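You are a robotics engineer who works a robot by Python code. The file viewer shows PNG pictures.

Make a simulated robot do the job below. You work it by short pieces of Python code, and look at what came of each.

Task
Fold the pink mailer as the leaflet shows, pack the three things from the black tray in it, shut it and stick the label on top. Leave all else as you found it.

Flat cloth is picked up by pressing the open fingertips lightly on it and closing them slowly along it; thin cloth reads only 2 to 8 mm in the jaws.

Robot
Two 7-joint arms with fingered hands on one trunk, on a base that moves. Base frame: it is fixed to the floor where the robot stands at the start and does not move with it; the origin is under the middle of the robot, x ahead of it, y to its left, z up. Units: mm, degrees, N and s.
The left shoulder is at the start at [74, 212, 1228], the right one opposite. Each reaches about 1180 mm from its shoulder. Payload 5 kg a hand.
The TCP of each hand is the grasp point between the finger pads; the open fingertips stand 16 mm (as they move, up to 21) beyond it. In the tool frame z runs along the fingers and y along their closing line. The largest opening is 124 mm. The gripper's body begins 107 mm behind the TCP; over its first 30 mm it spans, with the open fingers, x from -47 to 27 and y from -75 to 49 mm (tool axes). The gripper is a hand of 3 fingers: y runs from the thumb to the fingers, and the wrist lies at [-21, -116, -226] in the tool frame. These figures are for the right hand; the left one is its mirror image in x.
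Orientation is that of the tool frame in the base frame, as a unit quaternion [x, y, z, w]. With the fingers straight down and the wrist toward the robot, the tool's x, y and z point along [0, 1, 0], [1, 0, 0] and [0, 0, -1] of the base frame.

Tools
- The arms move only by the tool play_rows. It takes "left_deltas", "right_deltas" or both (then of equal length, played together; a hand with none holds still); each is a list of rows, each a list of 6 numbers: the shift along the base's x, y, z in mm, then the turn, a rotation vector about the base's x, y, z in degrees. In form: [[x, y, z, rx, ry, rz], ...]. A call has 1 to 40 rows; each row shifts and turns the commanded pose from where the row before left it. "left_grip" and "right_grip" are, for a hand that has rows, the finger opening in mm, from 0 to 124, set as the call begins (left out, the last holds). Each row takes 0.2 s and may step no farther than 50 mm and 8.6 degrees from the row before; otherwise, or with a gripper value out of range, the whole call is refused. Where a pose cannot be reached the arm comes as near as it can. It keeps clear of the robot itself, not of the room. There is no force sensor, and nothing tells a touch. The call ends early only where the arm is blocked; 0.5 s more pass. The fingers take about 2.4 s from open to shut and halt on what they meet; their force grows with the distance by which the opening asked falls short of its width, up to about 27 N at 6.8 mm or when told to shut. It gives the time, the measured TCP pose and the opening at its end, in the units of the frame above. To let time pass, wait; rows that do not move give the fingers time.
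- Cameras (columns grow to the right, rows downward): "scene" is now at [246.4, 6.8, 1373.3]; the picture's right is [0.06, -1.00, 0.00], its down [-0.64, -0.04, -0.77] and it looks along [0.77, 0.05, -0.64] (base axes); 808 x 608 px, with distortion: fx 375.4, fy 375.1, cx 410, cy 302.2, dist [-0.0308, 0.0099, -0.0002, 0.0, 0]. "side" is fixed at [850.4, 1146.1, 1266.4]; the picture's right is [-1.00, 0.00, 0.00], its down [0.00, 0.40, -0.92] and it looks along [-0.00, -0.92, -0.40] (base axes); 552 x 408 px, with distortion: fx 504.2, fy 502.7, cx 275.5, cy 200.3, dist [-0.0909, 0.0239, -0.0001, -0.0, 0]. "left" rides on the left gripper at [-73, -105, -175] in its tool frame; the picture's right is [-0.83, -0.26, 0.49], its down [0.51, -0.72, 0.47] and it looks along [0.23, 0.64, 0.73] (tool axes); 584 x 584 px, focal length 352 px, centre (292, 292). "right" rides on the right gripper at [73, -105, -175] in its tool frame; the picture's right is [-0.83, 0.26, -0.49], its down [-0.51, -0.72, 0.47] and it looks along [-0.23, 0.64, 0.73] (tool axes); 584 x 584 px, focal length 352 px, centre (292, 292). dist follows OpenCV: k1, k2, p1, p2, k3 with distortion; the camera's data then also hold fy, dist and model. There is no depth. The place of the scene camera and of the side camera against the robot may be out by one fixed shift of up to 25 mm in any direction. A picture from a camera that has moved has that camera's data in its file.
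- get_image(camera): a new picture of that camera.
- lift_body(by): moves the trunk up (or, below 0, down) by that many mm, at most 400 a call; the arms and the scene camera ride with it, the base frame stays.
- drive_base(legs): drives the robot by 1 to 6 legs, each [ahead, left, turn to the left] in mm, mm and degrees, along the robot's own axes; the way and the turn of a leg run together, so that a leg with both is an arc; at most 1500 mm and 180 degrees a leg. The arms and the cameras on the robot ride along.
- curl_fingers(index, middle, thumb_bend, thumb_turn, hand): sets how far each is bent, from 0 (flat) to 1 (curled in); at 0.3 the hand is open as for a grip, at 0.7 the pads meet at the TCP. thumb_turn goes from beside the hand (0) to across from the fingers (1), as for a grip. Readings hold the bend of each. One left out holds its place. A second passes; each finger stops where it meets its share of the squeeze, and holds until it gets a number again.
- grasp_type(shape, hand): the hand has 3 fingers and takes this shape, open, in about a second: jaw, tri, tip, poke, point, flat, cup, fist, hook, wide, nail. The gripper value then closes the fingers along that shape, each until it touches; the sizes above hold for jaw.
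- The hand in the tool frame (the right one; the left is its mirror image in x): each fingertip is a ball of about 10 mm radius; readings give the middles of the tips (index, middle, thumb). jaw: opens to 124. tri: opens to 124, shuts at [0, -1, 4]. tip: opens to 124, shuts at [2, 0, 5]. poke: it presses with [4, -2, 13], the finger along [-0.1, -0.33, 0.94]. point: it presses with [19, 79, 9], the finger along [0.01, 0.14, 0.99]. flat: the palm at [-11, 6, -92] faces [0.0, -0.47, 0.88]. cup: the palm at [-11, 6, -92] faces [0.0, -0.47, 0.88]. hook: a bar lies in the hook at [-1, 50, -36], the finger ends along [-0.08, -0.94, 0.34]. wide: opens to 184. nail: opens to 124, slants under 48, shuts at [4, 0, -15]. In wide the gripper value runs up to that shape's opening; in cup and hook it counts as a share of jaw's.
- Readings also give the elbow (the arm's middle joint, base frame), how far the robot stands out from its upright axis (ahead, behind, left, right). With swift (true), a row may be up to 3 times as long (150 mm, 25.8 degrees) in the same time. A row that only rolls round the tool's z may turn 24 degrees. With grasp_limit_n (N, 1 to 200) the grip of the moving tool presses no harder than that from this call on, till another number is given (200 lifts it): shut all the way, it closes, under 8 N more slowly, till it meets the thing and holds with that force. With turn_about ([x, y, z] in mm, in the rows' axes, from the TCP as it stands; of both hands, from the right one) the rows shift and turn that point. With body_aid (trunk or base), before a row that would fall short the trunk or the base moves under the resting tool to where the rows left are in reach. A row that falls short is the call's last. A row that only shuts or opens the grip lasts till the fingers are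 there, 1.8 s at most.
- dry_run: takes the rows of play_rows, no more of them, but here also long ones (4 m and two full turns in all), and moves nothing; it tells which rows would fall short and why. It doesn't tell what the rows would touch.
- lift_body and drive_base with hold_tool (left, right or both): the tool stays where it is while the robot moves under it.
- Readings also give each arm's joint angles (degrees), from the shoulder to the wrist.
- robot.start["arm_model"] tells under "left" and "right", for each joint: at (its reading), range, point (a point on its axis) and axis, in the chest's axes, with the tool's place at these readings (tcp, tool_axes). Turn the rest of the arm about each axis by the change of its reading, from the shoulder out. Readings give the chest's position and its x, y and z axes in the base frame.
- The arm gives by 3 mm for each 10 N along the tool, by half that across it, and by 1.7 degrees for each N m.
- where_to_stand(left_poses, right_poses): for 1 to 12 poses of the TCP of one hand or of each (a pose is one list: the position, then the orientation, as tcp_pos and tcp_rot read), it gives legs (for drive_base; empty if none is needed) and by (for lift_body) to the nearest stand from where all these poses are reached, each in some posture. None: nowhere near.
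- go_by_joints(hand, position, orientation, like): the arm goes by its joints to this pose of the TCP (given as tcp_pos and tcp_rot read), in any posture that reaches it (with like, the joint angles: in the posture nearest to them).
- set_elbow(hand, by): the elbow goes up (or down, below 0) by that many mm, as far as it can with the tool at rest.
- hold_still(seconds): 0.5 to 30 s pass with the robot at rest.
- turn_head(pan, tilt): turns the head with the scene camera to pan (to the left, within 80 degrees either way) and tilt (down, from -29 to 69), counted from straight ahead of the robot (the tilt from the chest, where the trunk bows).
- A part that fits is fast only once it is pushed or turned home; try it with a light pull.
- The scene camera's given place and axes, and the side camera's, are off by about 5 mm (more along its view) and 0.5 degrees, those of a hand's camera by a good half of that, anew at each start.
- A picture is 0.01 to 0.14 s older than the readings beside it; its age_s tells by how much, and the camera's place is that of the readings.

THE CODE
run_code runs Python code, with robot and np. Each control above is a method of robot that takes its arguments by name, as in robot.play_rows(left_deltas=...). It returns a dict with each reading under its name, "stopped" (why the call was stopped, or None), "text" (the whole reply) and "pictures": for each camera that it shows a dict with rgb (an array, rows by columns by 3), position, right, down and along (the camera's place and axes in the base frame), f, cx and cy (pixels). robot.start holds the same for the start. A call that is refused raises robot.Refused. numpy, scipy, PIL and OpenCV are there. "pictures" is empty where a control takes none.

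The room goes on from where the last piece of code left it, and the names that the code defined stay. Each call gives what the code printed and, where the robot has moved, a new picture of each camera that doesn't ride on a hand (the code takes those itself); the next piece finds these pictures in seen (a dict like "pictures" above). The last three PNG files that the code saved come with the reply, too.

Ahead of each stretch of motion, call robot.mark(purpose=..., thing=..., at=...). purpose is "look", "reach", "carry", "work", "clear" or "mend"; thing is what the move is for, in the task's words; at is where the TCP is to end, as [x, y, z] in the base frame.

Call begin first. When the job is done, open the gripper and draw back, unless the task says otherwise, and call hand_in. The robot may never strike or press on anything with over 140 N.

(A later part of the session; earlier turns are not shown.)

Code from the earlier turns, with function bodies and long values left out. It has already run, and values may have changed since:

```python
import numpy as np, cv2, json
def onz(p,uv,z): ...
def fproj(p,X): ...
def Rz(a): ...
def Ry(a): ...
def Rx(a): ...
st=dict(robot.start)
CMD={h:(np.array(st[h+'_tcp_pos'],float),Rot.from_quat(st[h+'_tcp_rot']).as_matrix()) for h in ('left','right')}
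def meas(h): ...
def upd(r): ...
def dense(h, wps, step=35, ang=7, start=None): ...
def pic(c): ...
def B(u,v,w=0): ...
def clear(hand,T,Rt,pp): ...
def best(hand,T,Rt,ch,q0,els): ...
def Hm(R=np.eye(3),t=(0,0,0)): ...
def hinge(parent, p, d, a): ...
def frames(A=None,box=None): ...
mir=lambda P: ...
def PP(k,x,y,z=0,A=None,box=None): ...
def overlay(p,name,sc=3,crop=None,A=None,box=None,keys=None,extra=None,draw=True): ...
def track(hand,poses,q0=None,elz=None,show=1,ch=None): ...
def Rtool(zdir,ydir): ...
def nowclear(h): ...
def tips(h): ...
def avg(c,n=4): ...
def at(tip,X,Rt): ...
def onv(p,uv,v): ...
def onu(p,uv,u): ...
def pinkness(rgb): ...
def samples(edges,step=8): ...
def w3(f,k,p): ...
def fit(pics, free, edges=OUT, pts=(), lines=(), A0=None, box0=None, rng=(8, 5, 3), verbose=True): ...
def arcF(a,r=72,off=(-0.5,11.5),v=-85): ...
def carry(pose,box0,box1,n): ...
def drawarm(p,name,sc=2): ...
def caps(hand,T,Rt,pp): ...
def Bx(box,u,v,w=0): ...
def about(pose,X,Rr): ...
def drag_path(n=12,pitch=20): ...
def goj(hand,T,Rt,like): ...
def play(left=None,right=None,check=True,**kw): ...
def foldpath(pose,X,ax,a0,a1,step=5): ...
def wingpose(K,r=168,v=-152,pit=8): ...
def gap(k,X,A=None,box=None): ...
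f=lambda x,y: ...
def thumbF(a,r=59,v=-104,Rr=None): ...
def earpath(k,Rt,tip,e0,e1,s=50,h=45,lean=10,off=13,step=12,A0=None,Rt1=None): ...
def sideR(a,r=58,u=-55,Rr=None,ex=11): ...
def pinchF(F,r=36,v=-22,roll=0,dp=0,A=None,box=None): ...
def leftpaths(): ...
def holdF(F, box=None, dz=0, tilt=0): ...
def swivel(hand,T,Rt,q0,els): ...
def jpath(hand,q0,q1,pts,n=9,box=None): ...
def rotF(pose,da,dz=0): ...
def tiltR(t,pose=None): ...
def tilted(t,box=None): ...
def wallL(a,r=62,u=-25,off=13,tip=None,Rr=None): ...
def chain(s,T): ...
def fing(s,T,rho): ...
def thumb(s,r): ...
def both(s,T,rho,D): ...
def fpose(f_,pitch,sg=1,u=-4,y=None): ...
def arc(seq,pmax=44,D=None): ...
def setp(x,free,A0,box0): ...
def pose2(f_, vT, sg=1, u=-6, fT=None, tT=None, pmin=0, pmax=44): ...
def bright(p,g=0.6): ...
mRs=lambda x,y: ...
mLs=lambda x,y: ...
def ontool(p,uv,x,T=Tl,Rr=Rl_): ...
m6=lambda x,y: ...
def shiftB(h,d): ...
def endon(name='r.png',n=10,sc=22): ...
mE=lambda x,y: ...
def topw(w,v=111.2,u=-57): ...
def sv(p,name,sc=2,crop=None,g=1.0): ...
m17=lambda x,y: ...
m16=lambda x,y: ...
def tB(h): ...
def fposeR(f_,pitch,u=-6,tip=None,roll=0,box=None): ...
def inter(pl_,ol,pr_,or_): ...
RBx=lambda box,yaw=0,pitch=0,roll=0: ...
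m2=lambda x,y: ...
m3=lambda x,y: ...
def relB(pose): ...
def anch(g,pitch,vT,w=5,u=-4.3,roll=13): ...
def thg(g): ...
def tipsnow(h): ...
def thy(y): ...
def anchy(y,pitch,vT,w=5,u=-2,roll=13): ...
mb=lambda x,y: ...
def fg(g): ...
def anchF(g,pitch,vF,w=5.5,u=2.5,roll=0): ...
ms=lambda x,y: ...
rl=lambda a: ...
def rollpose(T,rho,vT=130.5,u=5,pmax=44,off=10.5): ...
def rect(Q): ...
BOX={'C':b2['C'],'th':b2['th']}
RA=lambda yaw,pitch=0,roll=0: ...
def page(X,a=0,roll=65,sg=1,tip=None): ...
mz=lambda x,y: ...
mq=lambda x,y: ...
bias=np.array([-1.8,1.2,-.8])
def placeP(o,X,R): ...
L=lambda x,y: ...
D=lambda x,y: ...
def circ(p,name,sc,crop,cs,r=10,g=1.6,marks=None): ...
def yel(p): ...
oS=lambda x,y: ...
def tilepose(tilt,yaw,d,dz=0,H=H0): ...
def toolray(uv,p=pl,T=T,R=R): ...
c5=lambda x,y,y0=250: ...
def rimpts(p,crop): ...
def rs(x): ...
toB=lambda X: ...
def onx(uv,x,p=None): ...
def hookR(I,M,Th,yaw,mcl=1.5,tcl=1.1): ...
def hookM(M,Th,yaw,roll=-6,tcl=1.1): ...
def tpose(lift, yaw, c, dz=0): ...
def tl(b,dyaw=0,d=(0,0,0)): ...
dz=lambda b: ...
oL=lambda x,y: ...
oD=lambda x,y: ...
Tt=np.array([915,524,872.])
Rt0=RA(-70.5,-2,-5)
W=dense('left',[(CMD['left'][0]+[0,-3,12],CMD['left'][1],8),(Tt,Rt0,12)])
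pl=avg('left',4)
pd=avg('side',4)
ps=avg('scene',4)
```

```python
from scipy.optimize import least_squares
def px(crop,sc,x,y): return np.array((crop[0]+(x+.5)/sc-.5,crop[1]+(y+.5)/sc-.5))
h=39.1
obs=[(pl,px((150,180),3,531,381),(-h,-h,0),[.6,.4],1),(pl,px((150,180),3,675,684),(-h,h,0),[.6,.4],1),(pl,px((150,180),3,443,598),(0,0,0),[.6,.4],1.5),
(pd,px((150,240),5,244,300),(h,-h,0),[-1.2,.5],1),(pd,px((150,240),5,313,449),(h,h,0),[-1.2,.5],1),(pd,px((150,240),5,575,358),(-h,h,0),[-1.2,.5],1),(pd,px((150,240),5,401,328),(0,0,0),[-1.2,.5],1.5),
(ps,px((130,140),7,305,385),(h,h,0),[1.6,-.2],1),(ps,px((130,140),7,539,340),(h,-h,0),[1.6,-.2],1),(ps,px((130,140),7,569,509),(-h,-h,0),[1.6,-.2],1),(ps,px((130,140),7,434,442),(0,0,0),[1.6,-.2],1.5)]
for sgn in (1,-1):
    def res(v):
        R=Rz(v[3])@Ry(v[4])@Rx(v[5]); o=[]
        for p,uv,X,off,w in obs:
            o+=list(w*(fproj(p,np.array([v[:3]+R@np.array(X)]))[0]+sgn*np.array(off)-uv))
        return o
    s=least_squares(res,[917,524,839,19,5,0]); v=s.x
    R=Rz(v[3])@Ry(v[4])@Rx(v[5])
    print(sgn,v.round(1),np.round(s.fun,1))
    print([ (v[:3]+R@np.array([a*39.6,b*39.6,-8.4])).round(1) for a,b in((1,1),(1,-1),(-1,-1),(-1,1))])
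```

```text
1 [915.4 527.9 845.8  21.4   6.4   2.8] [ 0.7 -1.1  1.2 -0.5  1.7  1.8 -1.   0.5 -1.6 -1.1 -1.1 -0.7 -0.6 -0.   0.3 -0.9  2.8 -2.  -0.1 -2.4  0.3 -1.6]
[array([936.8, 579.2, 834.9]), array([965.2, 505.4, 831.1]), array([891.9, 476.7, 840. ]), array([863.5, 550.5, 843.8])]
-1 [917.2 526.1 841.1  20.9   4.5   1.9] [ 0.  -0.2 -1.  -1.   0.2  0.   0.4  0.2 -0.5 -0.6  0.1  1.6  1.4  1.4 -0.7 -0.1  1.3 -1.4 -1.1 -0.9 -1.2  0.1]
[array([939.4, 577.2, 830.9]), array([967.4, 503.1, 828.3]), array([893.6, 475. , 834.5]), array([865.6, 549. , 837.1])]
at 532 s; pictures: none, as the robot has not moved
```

```python
Rg=RA(-72.6,-0.5,-2.5)
Tg=np.array([909.7,523.2,841.0])
print(st['left_fingertips'])
for elz in (None,1305):
    W=dense('left',[(Tg+[0,0,14],Rg,12),(Tg,Rg,7)])
    o=track('left',W,show=20,elz=elz)
for g in (79,88):
    print(g,[ (Tg+Rg@np.array(t)).round(1) for t in ([-9,10+g*.495,4.6],[16,10+g*.495,5],thg(g))])
print(bias)
```

```text
[[-8.7, 69.3, 4.2], [14.5, 70.4, 4.1], [-0.3, -71.3, 1.2]]
0 [912. 524. 864.] [ 75.  66. -93.  72. -51.  58.  96.] 0.0 [ 513.  653. 1283.] {'leaf': (34, 'bulb')}
3 [910. 523. 841.] [ 73.  65. -93.  71. -49.  56.  92.] 0.0 [ 514.  650. 1274.] {'leaf': (19, 'bulb')}
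0 [912. 524. 864.] [  81.   65. -102.   72.  -47.   56.   94.] 0.0 [ 522.  652. 1300.] {'leaf': (42, 'bulb')}
3 [910. 523. 841.] [  83.   64. -108.   71.  -41.   53.   88.] 0.0 [ 530.  648. 1302.] {'leaf': (33, 'bulb')}
79 [array([915.6, 473.6, 836.4]), array([939.4, 481.1, 834.9]), array([894.7, 570.6, 837.7])]
88 [array([916.9, 469.4, 836.3]), array([940.7, 476.9, 834.8]), array([893.4, 574.8, 838. ])]
[-1.8  1.2 -0.8]
at 532 s; pictures: none, as the robot has not moved
```

```python
Rg=RA(-72.6,-0.5,-2); Tg=np.array([909.7,523.2,841.8])
robot.mark(purpose='reach',thing='tile',at=list(map(float,Tg)))
r=upd(robot.set_elbow(hand='left',by=22)); print(st['left_elbow'],nowclear('left'))
bl=np.array([-1.8,2.0,-1.3])
W=dense('left',[(Tg+[0,0,20]-bl,Rg,4),(Tg+[0,0,14]-bl,Rg,3)])
r=play(left=W,lg=91)
print(nowclear('left'),tips('left').round(1))
pl=avg('left',3); pd=avg('side',3)
circ(pl,'a.png',3,(150,180,450,480),tips('left'),marks=tips('left')-[0,0,14]); sv(pd,'c.png',5,(150,240,310,370),1.4)
```

```text
[525.8, 650.2, 1305.9] {'leaf': (51, 'bulb')}
left tcp [911.2 522.9 856.8] err [-0.3  1.7 -0.3] [ 0.2 -0.2  0.1] grip 91.3 elbow [517.5, 650.7, 1301.0] q [81.4, 65.6, -104.2, 73.0, -45.0, 53.3, 91.0]
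{'leaf': (37, 'bulb')} [[919.4 468.4 852. ]
 [942.6 475.1 850.6]
 [893.7 575.8 854.1]]
at 535 s; pictures: scene, side, a.png, c.png
```

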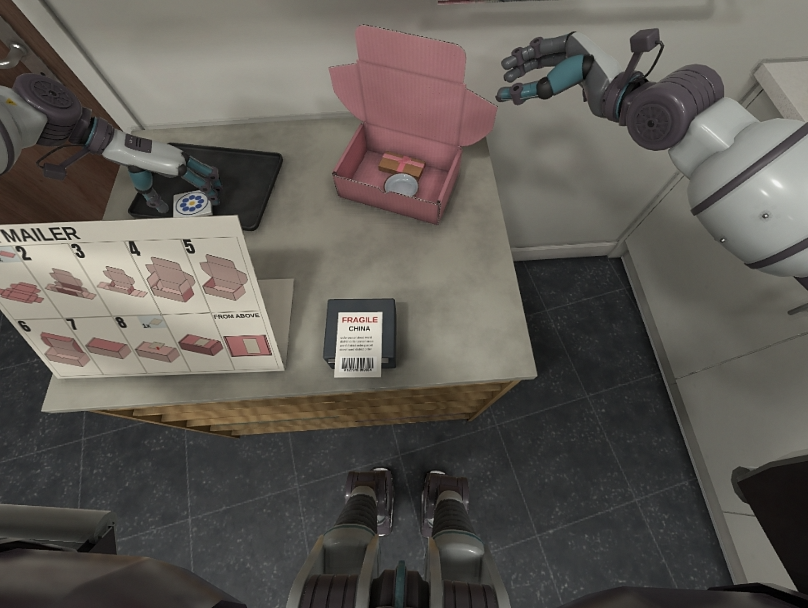

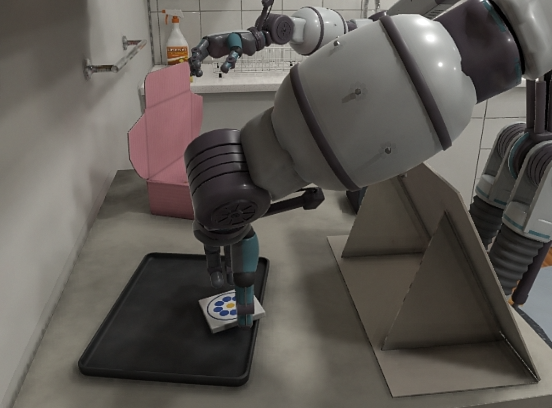

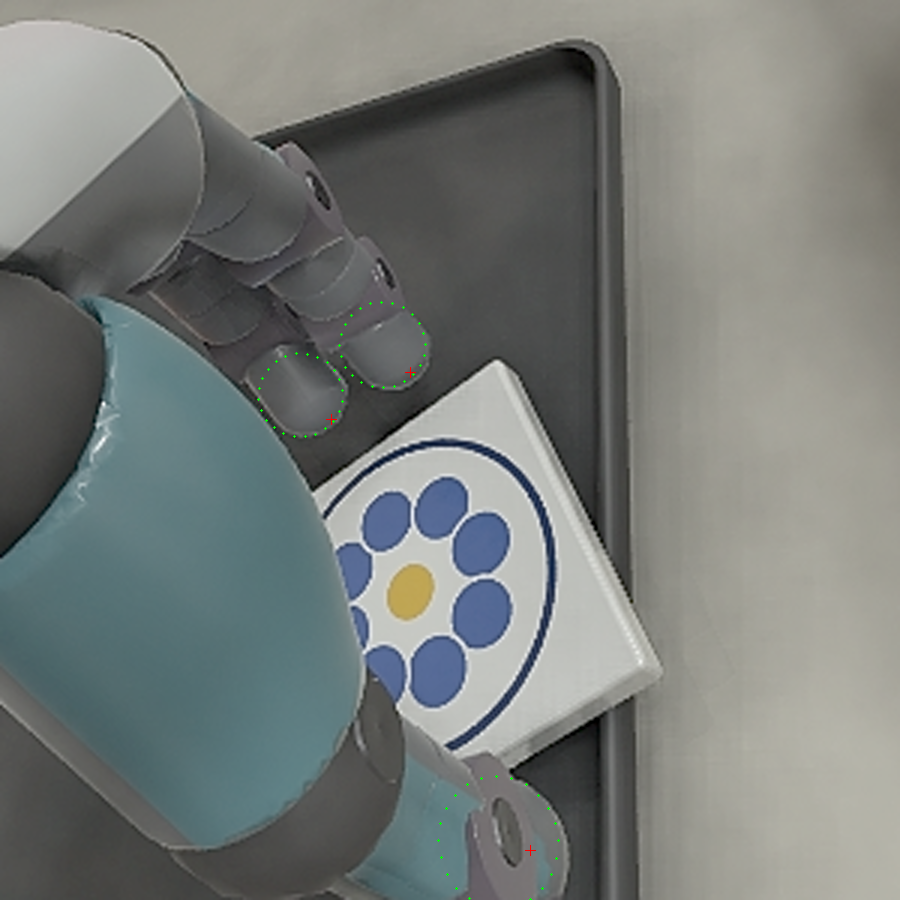

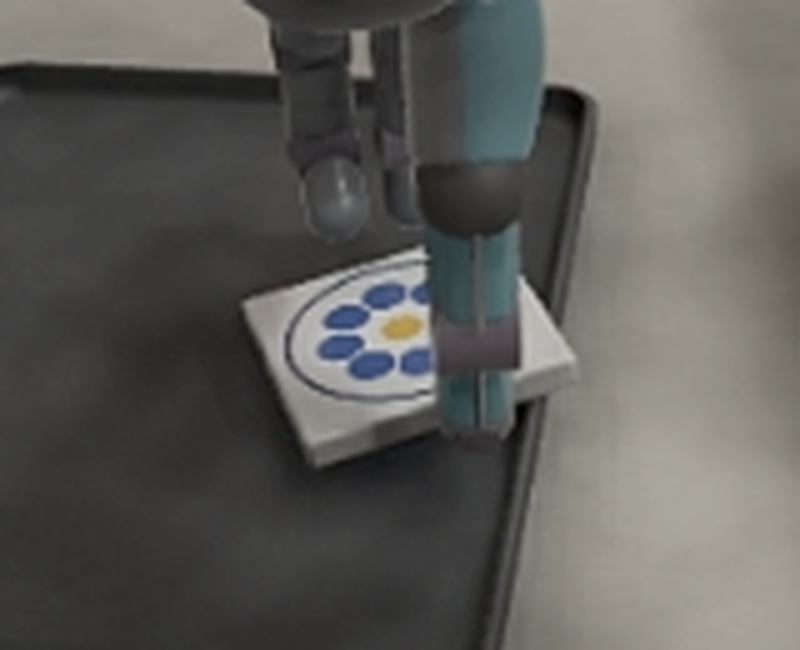

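```python
P0=CMD['left'][0].copy()
r=play(left=dense('left',[(P0+[-0.8,0,-11],Rg,6),(P0+[-0.8,0,-15.3],Rg,2.5)]))
print(tips('left').round(1))
r=play(left=[CMD['left']]*4,lg=68,grasp_limit_n=10)
print(tips('left').round(1),st['left_grip_width'],nowclear('left'))
pl=avg('left',3); pd=avg('side',3)
circ(pl,'a.png',3,(150,180,450,480),tips('left')); sv(pd,'c.png',5,(150,240,310,370),1.4)
```

```text
left tcp [911.  522.4 842. ] err [0.3 1.2 0.2] [ 0.2 -0.1 -0. ] grip 90.7 elbow [525.6, 650.5, 1295.8] q [79.9, 64.8, -103.9, 71.8, -44.1, 52.7, 89.6]
[[919.1 467.9 837.2]
 [941.7 475.  834.9]
 [893.6 575.4 839.3]]
left tcp [910.9 522.1 841.8] err [0.2 0.9 0. ] [ 0.1 -0.3 -0. ] grip 76.2 elbow [524.6, 649.4, 1295.5] q [79.8, 64.9, -103.8, 71.9, -44.1, 52.6, 89.5]
[[917.2 473.8 836. ]
 [938.3 481.2 836. ]
 [896.7 567.9 837.7]] 76.2 {'leaf': (28, 'bulb')}
at 538 s; pictures: scene, side, a.png, c.png
```

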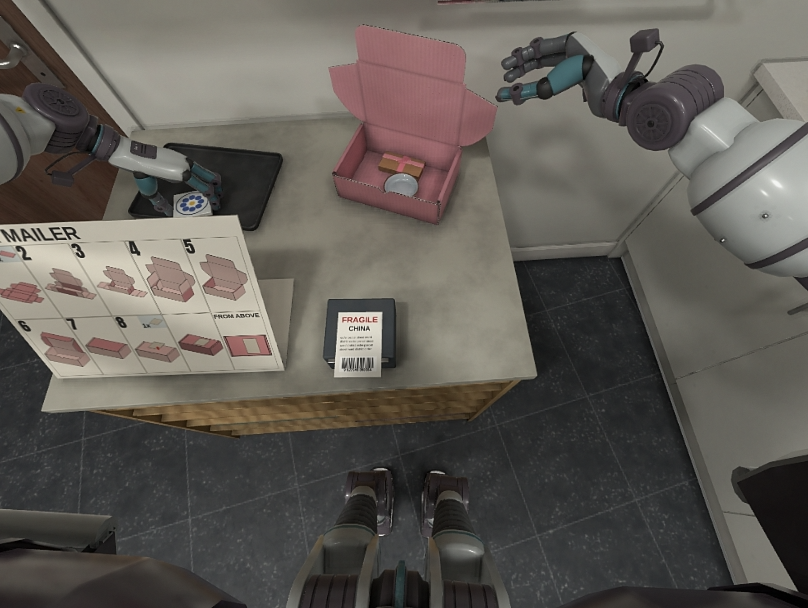

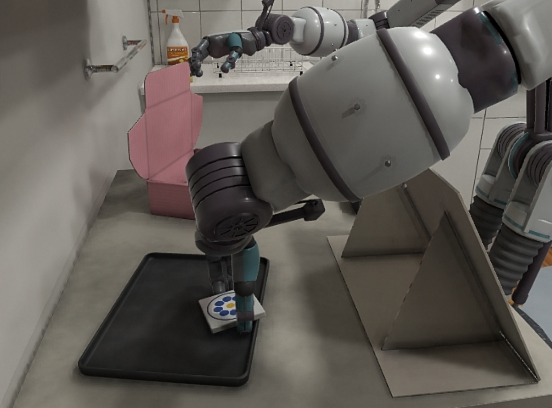

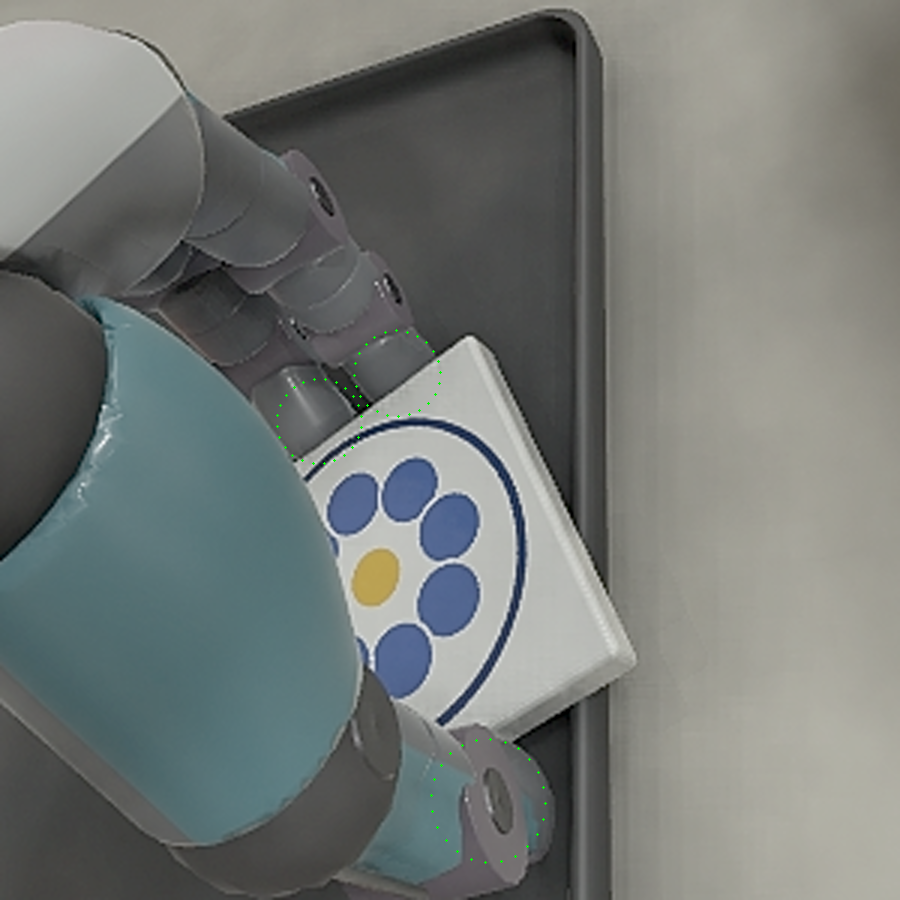

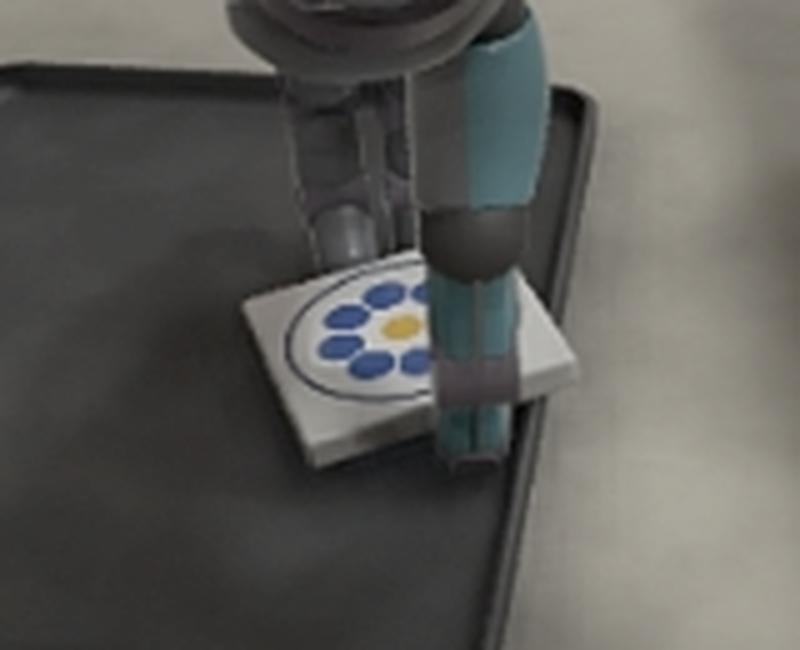

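```python
y0px=yel(pl); print(y0px)
robot.mark(purpose='carry',thing='tile',at=list(map(float,B(-20,-14,30))))
P1=CMD['left'][0].copy()
r=play(left=dense('left',[(P1+[0,0,6],Rg,2),(P1+[0,0,16],Rg,3.4)]))
for i in range(3):
    pl=pic('left'); print(yel(pl))
print(st['left_grip_width'])
pd=avg('side',3)
circ(pl,'a.png',3,(150,180,450,480),tips('left')); sv(pd,'c.png',5,(150,240,310,370),1.4)
```

```text
[274.8 372.2 230. ]
left tcp [910.4 521.5 856.8] err [-0.3  0.3 -1. ] [ 0.2 -0.1 -0. ] grip 75.8 elbow [518.1, 653.8, 1303.0] q [81.2, 65.7, -103.9, 73.3, -45.3, 53.3, 91.2]
[275.1 372.3 227. ]
[275.1 372.3 226. ]
[275.2 372.3 224. ]
75.8
at 539 s; pictures: scene, side, a.png, c.png
```

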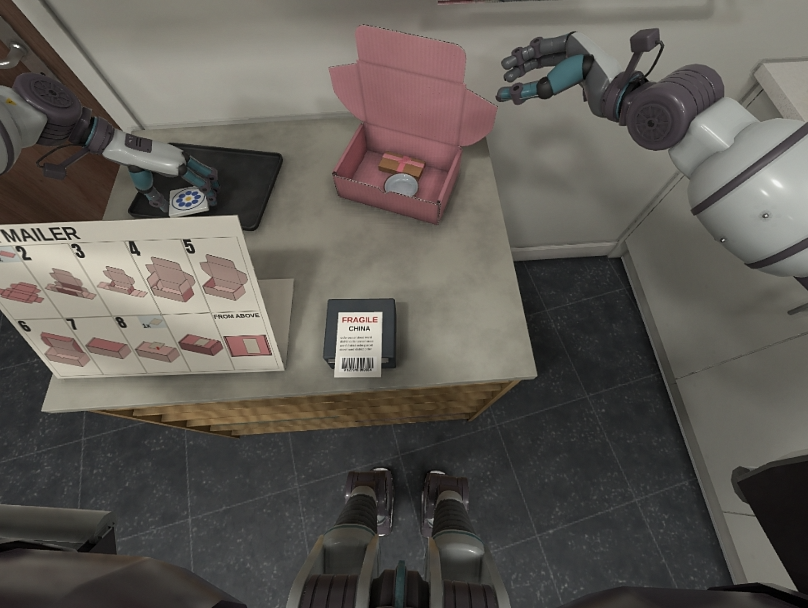

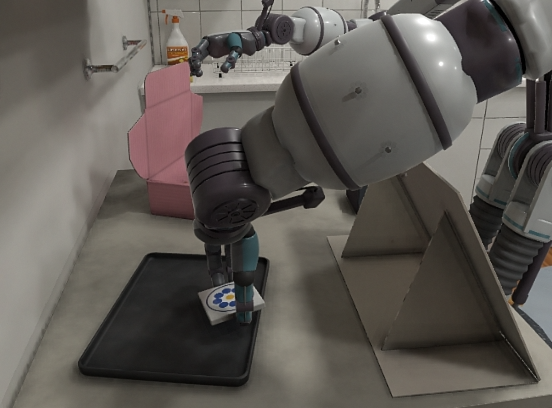

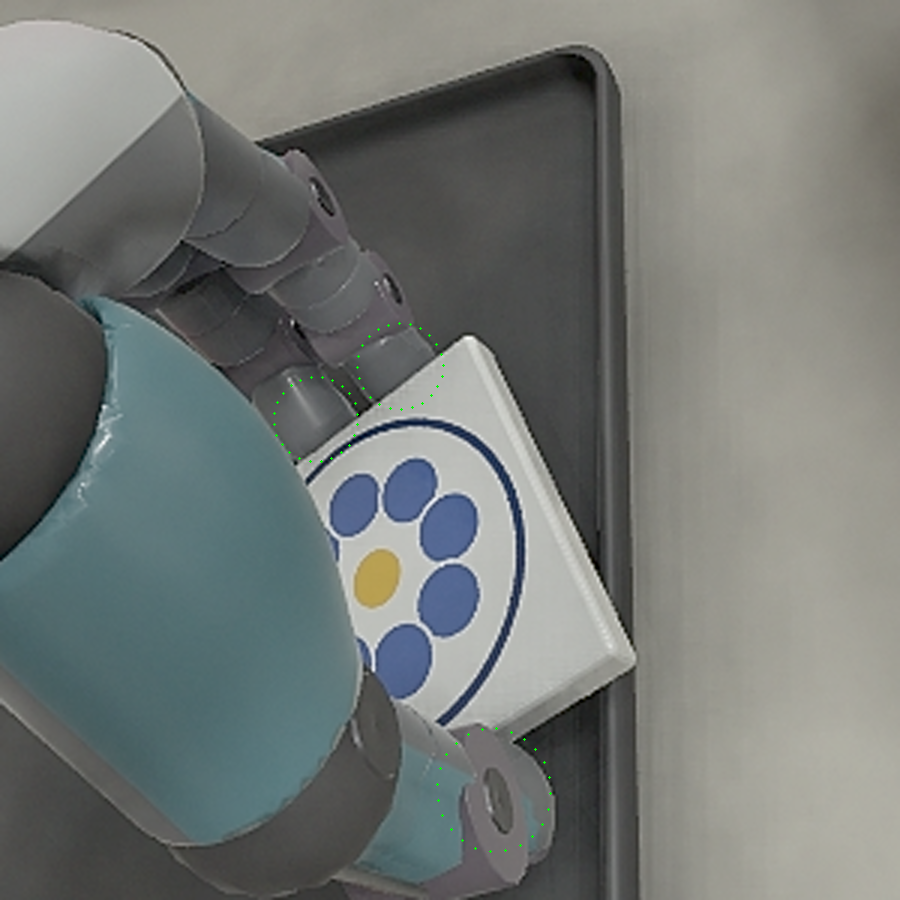

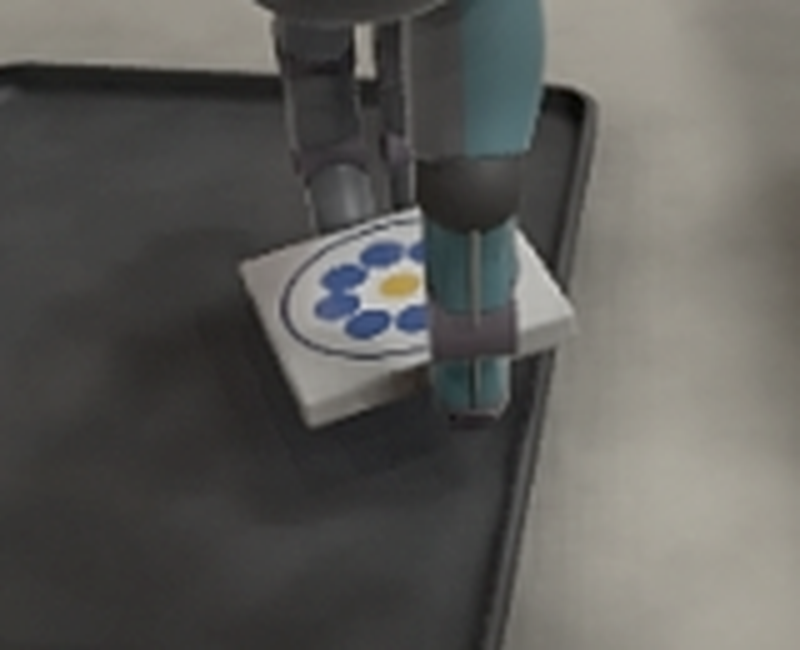

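```python
Rtile=Rz(20.9)@Ry(4.5)@Rx(1.9); Ctile=np.array([917.2,526.1,839.6])
Tq=np.array([910.9,522.1,841.8])
oT=Rg.T@(Ctile-Tq); RtT=Rg.T@Rtile; print(oT.round(1))
def handfor(yawrel): return Rz(BOX['th']+yawrel)@RtT.T
Rp=handfor(4)
print(relB((B(0,0,0),Rp)) if 1 else 0)
Wc=[(np.array([915,505,880.]),RA(-76,0,-2),14),(np.array([940,380,915.]),RA(-90,0.5,0),26),(B(-62,185,100),Rp,26),(B(-32,35,98),Rp,22)]
W=dense('left',Wc)
print(len(W))
o=track('left',W,show=2)
o=track('left',dense('left',[(B(-28,-14,90),Rp,22),(B(-28,-14,28),Rp,22)],start=W[-1]),q0=o[-1][0],show=1)
```

```text
[ 7.3 -1.9  2. ]
(array([0., 0., 0.]), array([-89.5,  -1.1,   2.6]))
20
0 [913. 513. 869.] [  82.   66. -103.   74.  -46.   55.   91.] 0.0 [ 521.  653. 1305.] {'leaf': (45, 'bulb')}
2 [919. 484. 886.] [  83.   65. -103.   76.  -48.   56.   92.] 0.0 [ 529.  649. 1308.] {'leaf': (59, 'bulb')}
4 [928. 442. 898.] [  84.   63. -102.   78.  -50.   57.   93.] 0.0 [ 545.  641. 1309.] {'leaf': (71, 'bulb')}
6 [936. 401. 909.] [  85.   60. -101.   80.  -52.   58.   93.] 0.0 [ 562.  630. 1309.] {'leaf': (84, 'bulb'), 'shelf': (108, 'bulb')}
8 [952. 358. 917.] [  85.   56. -100.   79.  -53.   60.   92.] 0.0 [ 589.  610. 1304.] {'leaf': (101, 'bulb'), 'shelf': (90, 'bulb')}
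10 [977. 313. 920.] [ 85.  51. -98.  76. -53.  63.  89.] 0.0 [ 624.  580. 1296.] {'shelf': (70, 'bulb')}
12 [1001.  269.  923.] [ 85.  45. -97.  71. -53.  67.  86.] 0.0 [ 657.  543. 1288.] {'shelf': (53, 'bulb')}
14 [997. 226. 922.] [ 85.  43. -97.  74. -55.  64.  89.] 0.0 [ 667.  531. 1286.] {'shelf': (55, 'bulb')}
16 [993. 182. 922.] [ 85.  41. -97.  76. -56.  62.  93.] 0.0 [ 679.  516. 1283.] {'shelf': (58, 'bulb')}
18 [989. 139. 921.] [ 85.  38. -97.  77. -58.  59.  97.] 0.0 [ 691.  498. 1281.] {'shelf': (61, 'bulb')}
19 [987. 117. 921.] [ 85.  36. -98.  78. -58.  58.  99.] 0.0 [ 697.  488. 1279.] {'shelf': (62, 'bulb')}
0 [983. 101. 918.] [ 85.  35. -98.  78. -59.  57. 100.] 0.0 [ 702.  481. 1278.] {'shelf': (66, 'bulb')}
1 [980.  85. 916.] [ 85.  34. -98.  78. -59.  56. 102.] 0.0 [ 706.  474. 1276.] {'shelf': (69, 'bulb')}
2 [977.  69. 913.] [ 85.  33. -98.  79. -60.  55. 103.] 0.0 [ 710.  466. 1274.] {'leaf': (119, 'upper'), 'shelf': (72, 'bulb')}
3 [977.  69. 892.] [ 84.  33. -99.  77. -59.  54. 101.] 0.0 [ 711.  460. 1266.] {'leaf': (111, 'upper'), 'shelf': (85, 'bulb')}
4 [977.  69. 872.] [  83.   32. -100.   76.  -59.   53.   99.] 0.0 [ 712.  454. 1258.] {'leaf': (103, 'upper'), 'shelf': (99, 'bulb')}
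5 [977.  69. 851.] [  82.   31. -101.   74.  -58.   52.   98.] 0.0 [ 713.  448. 1249.] {'leaf': (94, 'upper'), 'shelf': (113, 'bulb')}
at 539 s; pictures: none, as the robot has not moved
```

```python
robot.mark(purpose='carry',thing='tile into the mailer',at=list(map(float,B(-28,-14,28))))
Wc=[(np.array([912,518,864.]),Rg,8),(np.array([915,505,880.]),RA(-76,0,-2),12),(np.array([920,480,889.]),RA(-79,0,-1.5),16),(np.array([940,380,915.]),RA(-90,0.5,0),22),(B(-62,185,101),Rp,22),(B(-38,65,99),Rp,22),(B(-33,40,98),Rp,13),(B(-32,35,98),Rp,6)]
W=dense('left',Wc); print(len(W))
r=play(left=W)
pl=avg('left',3); ps=avg('scene',3); print(yel(pl),st['left_grip_width'],nowclear('left'))
sv(pl,'a.png',1.7,None,1.5); sv(ps,'b.png',5,(310,90,490,240),1.3)
```

```text
25
left tcp [986.  116.9 920.4] err [-0.8  0.1 -0.6] [0.1 0.  0.3] grip 75.8 elbow [706.2, 486.0, 1302.0] q [88.4, 36.2, -103.1, 78.1, -54.1, 55.6, 97.6]
[275.1 372.5 228. ] 75.8 {'shelf': (56, 'bulb')}
at 544 s; pictures: scene, side, a.png, b.png
```

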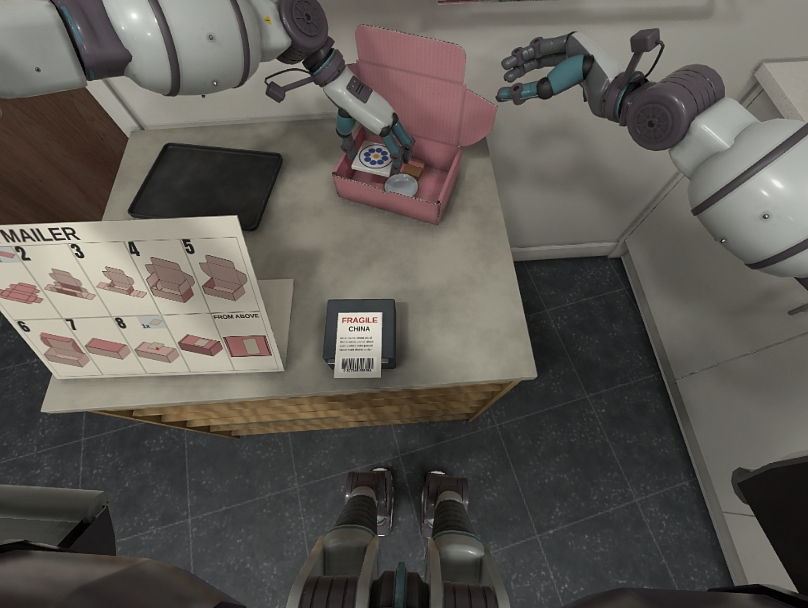

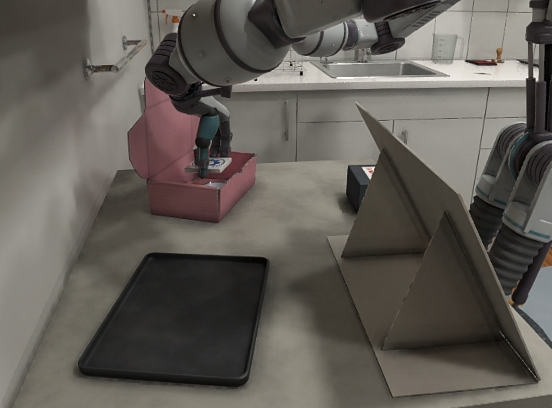

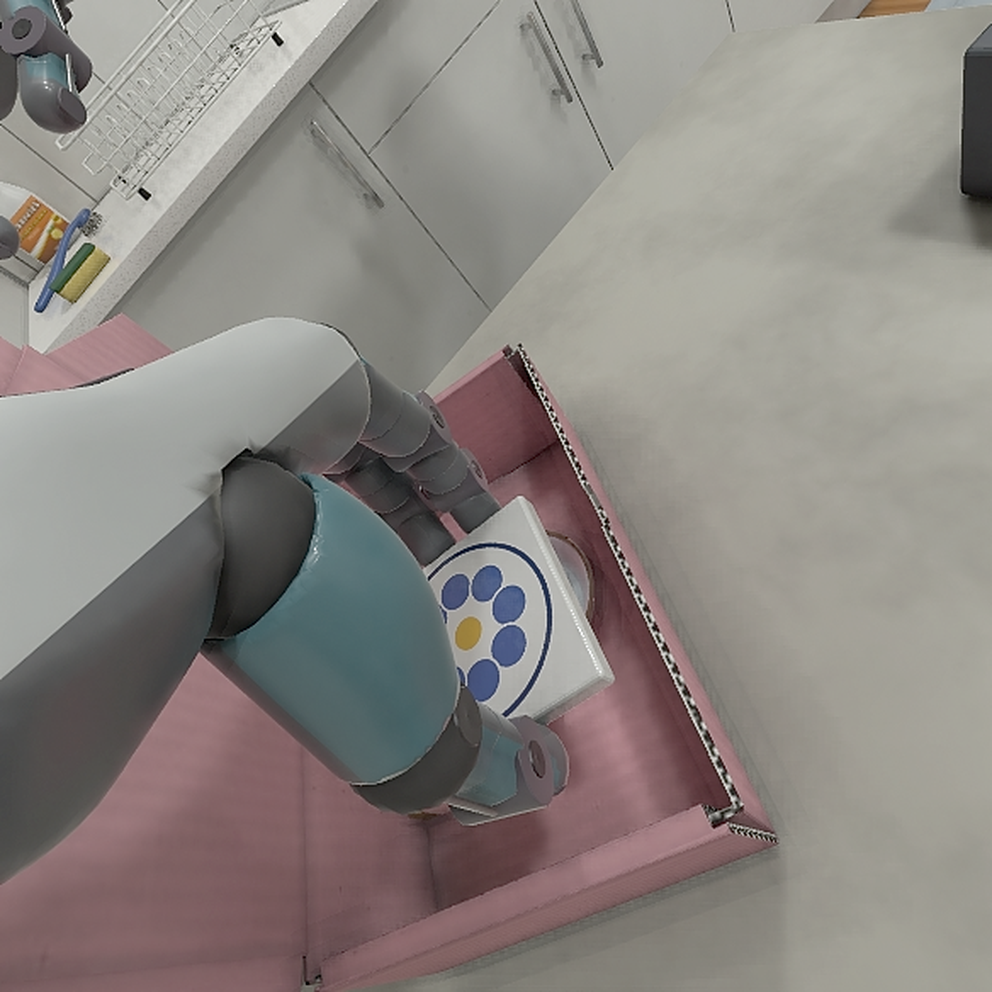

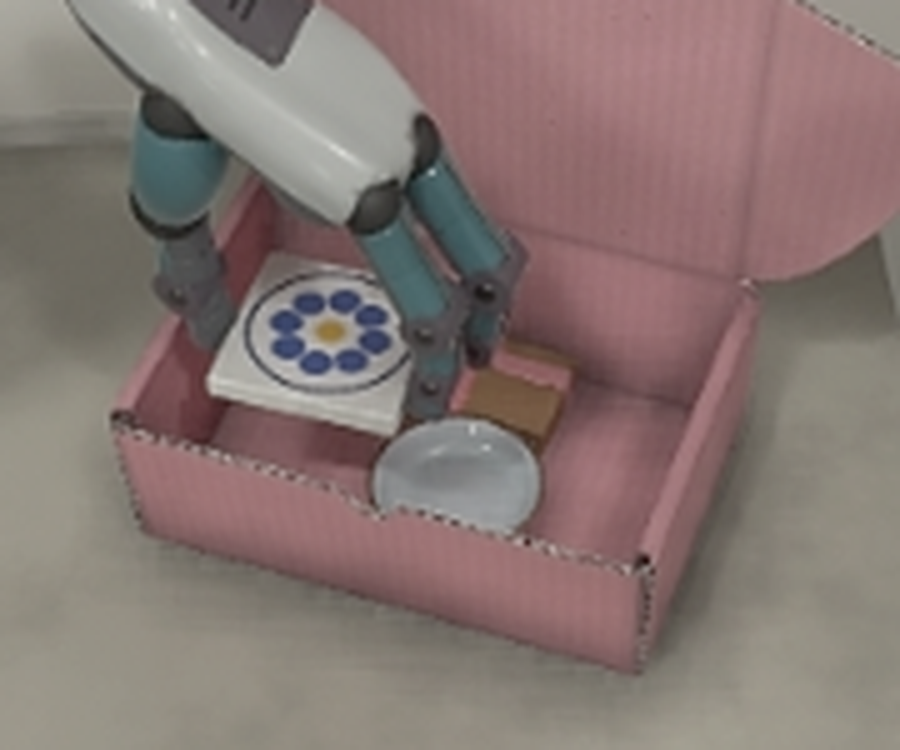

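```python
f1=circ(pl,'a.png',8,(300,280,390,400),[],g=1.6)
f2=circ(ps,'b.png',16,(372,160,430,205),[],g=1.3)
th=np.linspace(0,2*np.pi,36,endpoint=False)
ring=np.array([B(-20+41*np.cos(t),-14+41*np.sin(t),17) for t in th])
f1=circ(pl,'a.png',8,(300,280,390,400),[],g=1.6,marks=ring)
f2=circ(ps,'b.png',16,(372,160,430,205),[],g=1.3,marks=ring)
overlay(pl,'c.png',1.7,None) if 0 else None
```

```text
at 544 s; pictures: a.png, b.png
```

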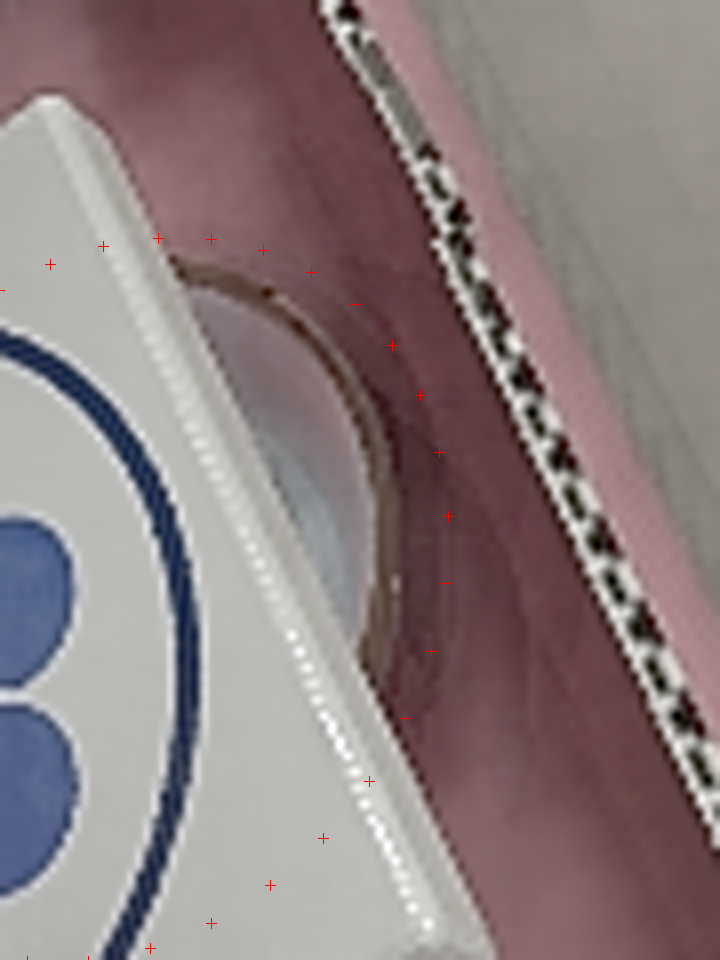

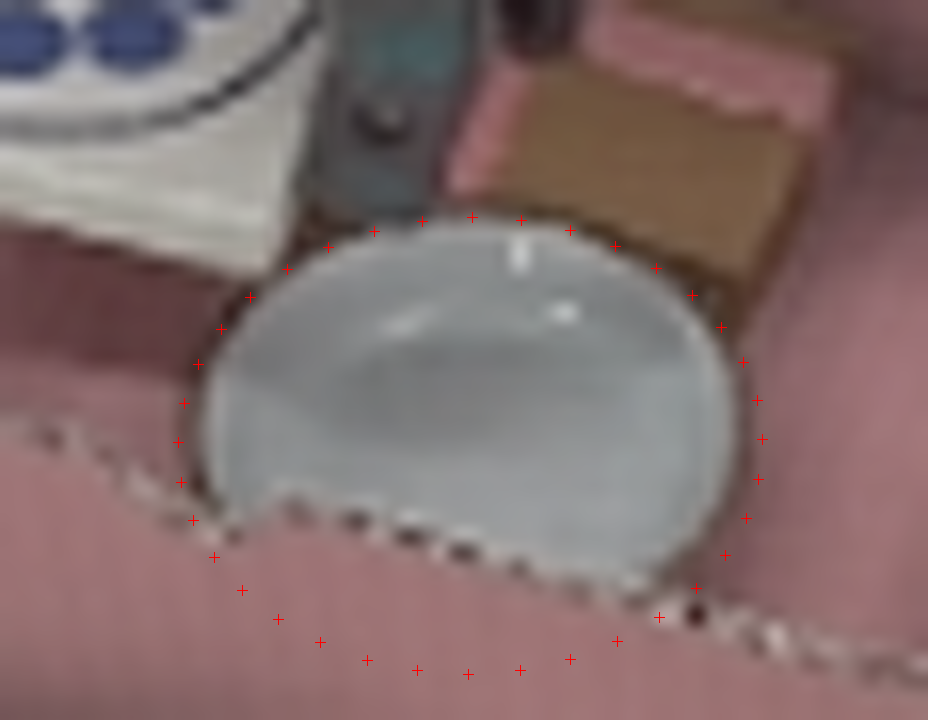

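```python
ptsL=[f1(*q) for q in [(175,256),(230,266),(290,296),(345,355),(385,440),(399,530),(397,610),(382,690)]]
ptsS=[f2(*q) for q in [(184,430),(205,340),(260,275),(350,230),(470,208),(600,228),(690,290),(740,370),(750,450),(725,530),(680,585),(205,505)]]
for wfix in (None,15,17,20):
    def res(v):
        w=v[3] if wfix is None else wfix
        o=[]
        for p,pts in ((pl,ptsL),(ps,ptsS)):
            for q in pts:
                X=toB(onz(p,q,823+w)); o.append(np.hypot(X[0]-v[0],X[1]-v[1])-v[2])
        return o+[0.001*(v[3]-17)]
    s=least_squares(res,[-18,-14,41,17]); print(wfix,s.x.round(1),np.std(s.fun).round(2))
print(toB(meas('left')[0]))
# check box corners in hand cam
f3=circ(pl,'a.png',1.7,(0,0,584,584),[],g=1.5,marks=np.array([B(-77,109,74.5),B(-77,-109,74.5),B(-77,-109,0.5),B(77,109,0.5),B(77,109,74.5),B(-77,109,0.5)]))
```

```text
None [-16.9 -13.3  39.8  17. ] 0.87
15 [-15.8 -13.1  40.3  17. ] 1.26
17 [-16.9 -13.3  39.8  17. ] 0.87
20 [-18.5 -13.6  39.2  17. ] 0.94
[-32.8  34.9  97.4]
at 544 s; pictures: a.png
```

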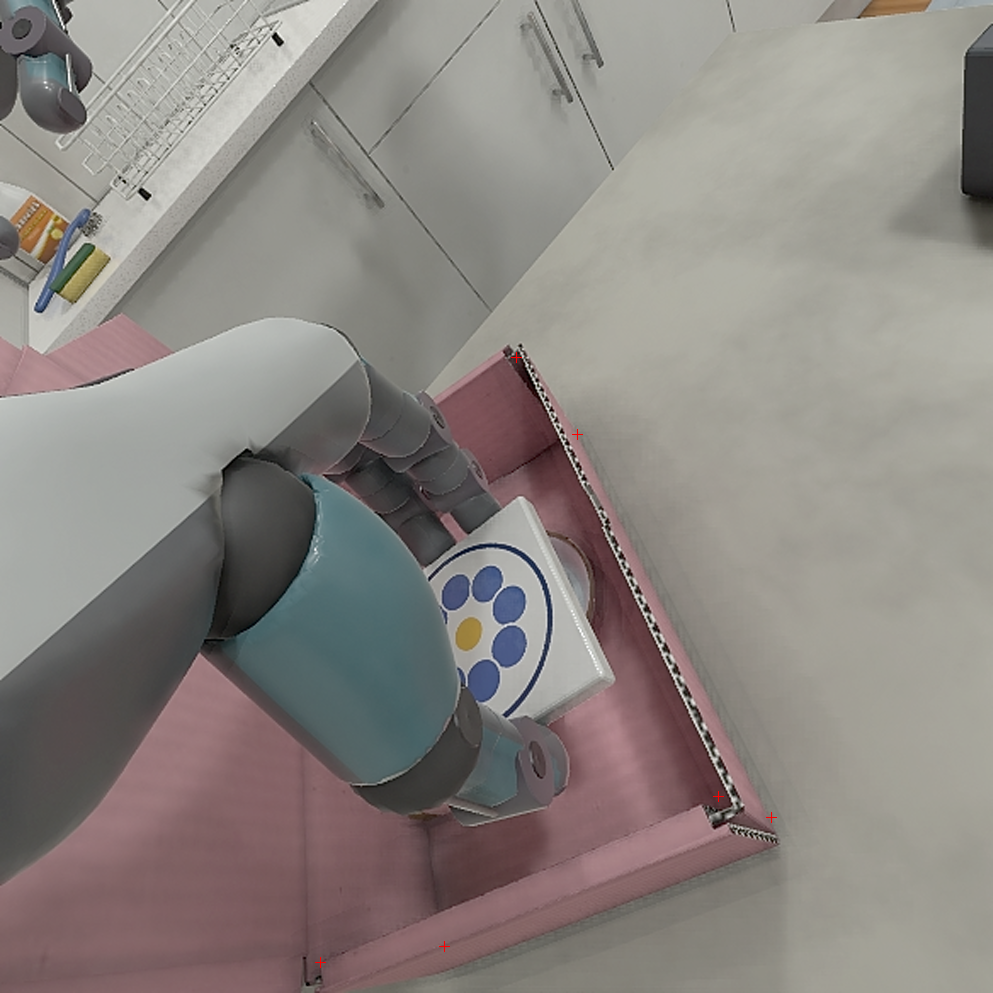

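```python
Rp=handfor(2.5)
bl=np.array([-0.8,0.3,-0.6])
def tp(u,v,w): return B(u,v,w)-Rp@oT-bl
robot.mark(purpose='carry',thing='tile onto the bowl in the mailer',at=list(map(float,tp(-18.5,-13.3,26))))
W=dense('left',[(tp(-21,10,88),Rp,12),(tp(-19.5,-10,70),Rp,15),(tp(-18.5,-13.3,50),Rp,12),(tp(-18.5,-13.3,32),Rp,6)])
r=play(left=W)
pl=avg('left',3); ps=avg('scene',3); print(yel(pl),st['left_grip_width'],nowclear('left'),toB(meas('left')[0]+meas('left')[1]@oT))
sv(pl,'a.png',3,(150,180,450,480),1.7); sv(ps,'b.png',5,(310,90,490,240),1.3)
```

```text
left tcp [978.6  67.2 855.4] err [-0.5  0.4 -1.9] [ 0.1 -0.   0.2] grip 75.8 elbow [719.1, 442.3, 1263.4] q [83.8, 30.2, -104.4, 73.4, -54.5, 52.1, 95.2]
[275.3 372.8 232. ] 75.8 {'leaf': (108, 'upper'), 'shelf': (104, 'bulb')} [-18.3 -13.1  30.7]
at 547 s; pictures: scene, side, a.png, b.png
```

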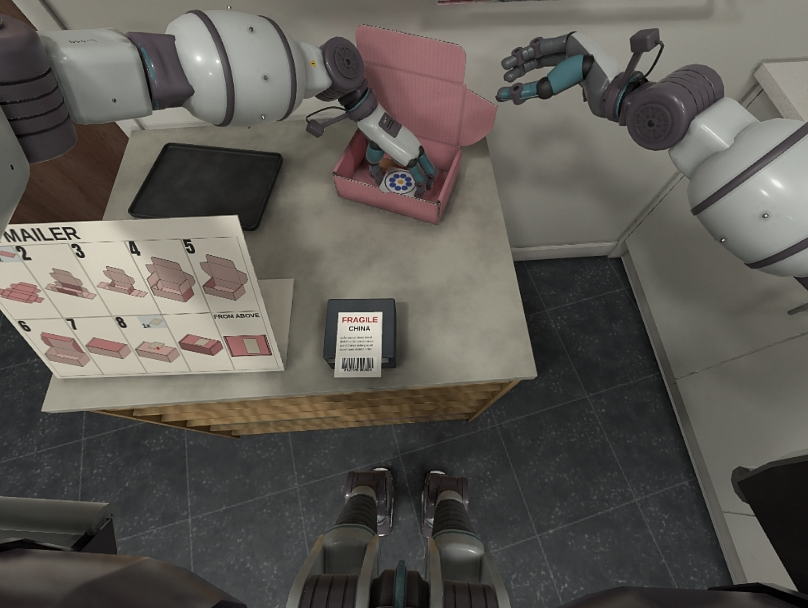

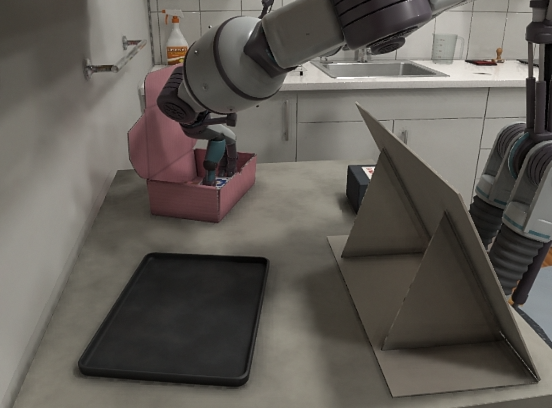

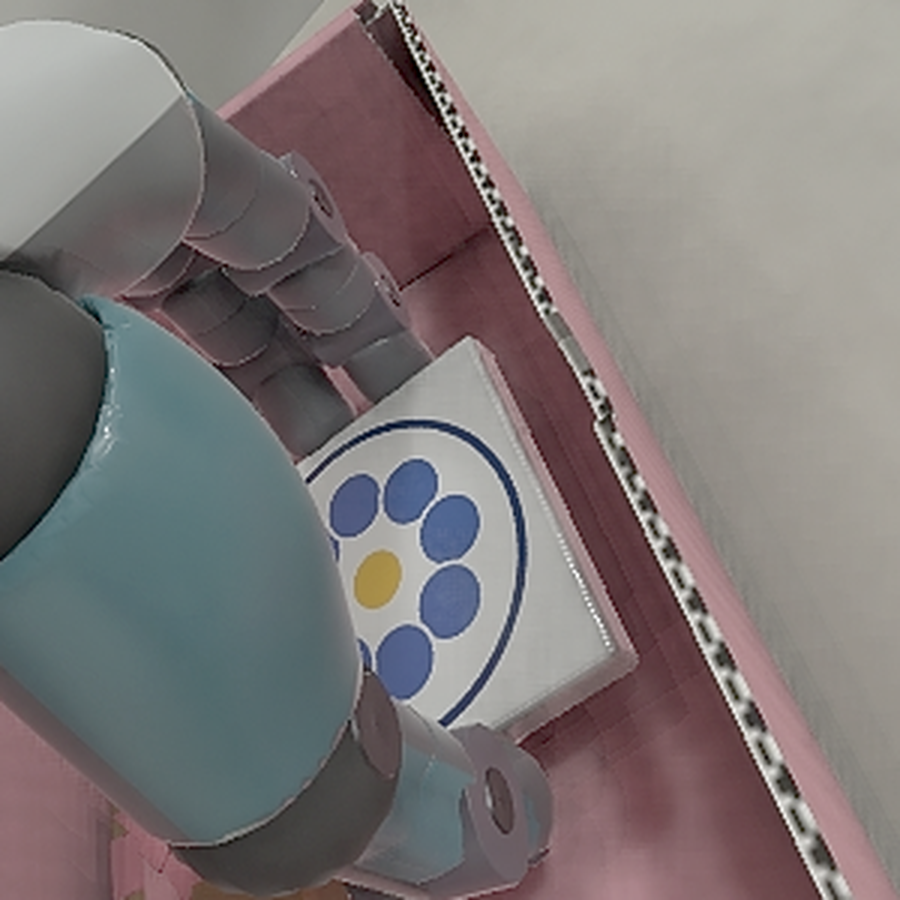

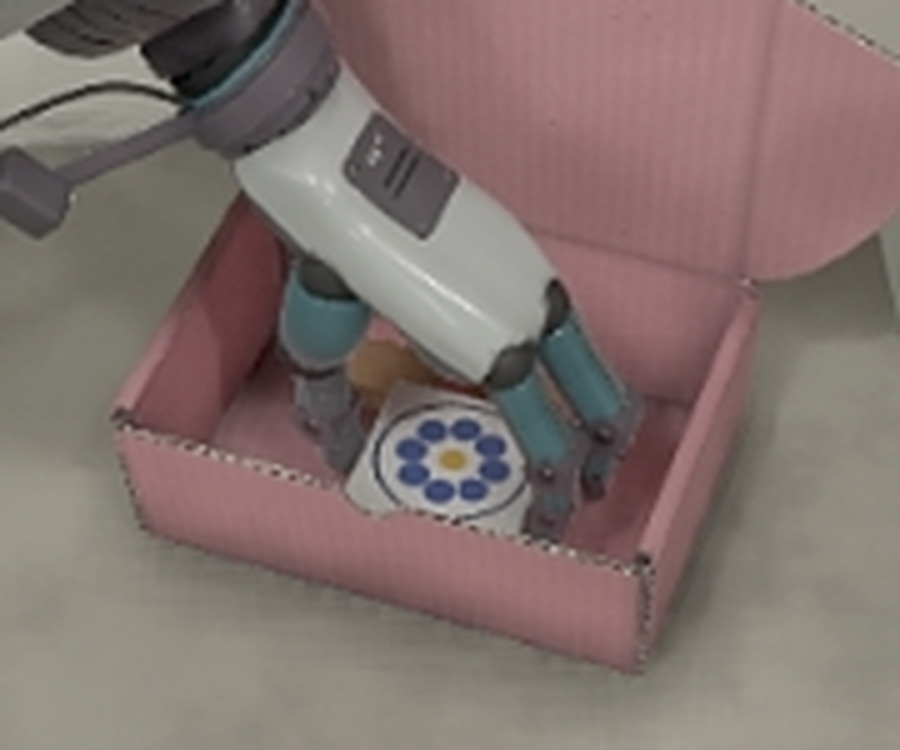

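```python
P2=CMD['left'][0].copy()
r=play(left=dense('left',[(P2+[0,0,-5.6],Rp,2)]))
print(yel(pic('left')),toB(meas('left')[0]+meas('left')[1]@oT))
robot.mark(purpose='clear',thing='tile',at=list(map(float,P2+[0,0,70])))
r=play(left=[CMD['left']]*3,lg=91)
pl=avg('left',3); ps=avg('scene',3); print(yel(pl),st['left_grip_width'])
sv(pl,'a.png',3,(150,180,450,480),1.7); sv(ps,'b.png',5,(310,90,490,240),1.3)
```

```text
left tcp [978.8  68.9 852.5] err [-0.3  2.1  0.8] [ 0.  -0.   0.1] grip 76.2 elbow [718.2, 440.5, 1260.0] q [83.4, 30.0, -104.3, 73.0, -54.4, 52.0, 94.8]
[275.2 372.4 241. ] [-18.5 -11.4  27.8]
left tcp [979.1  66.1 850.5] err [-0.  -0.7 -1.2] [ 0.  -0.   0.1] grip 91.5 elbow [720.9, 440.0, 1256.6] q [83.4, 29.9, -104.3, 72.9, -54.5, 52.0, 94.9]
[273.6 372.  242. ] 91.5
at 549 s; pictures: scene, side, a.png, b.png
```

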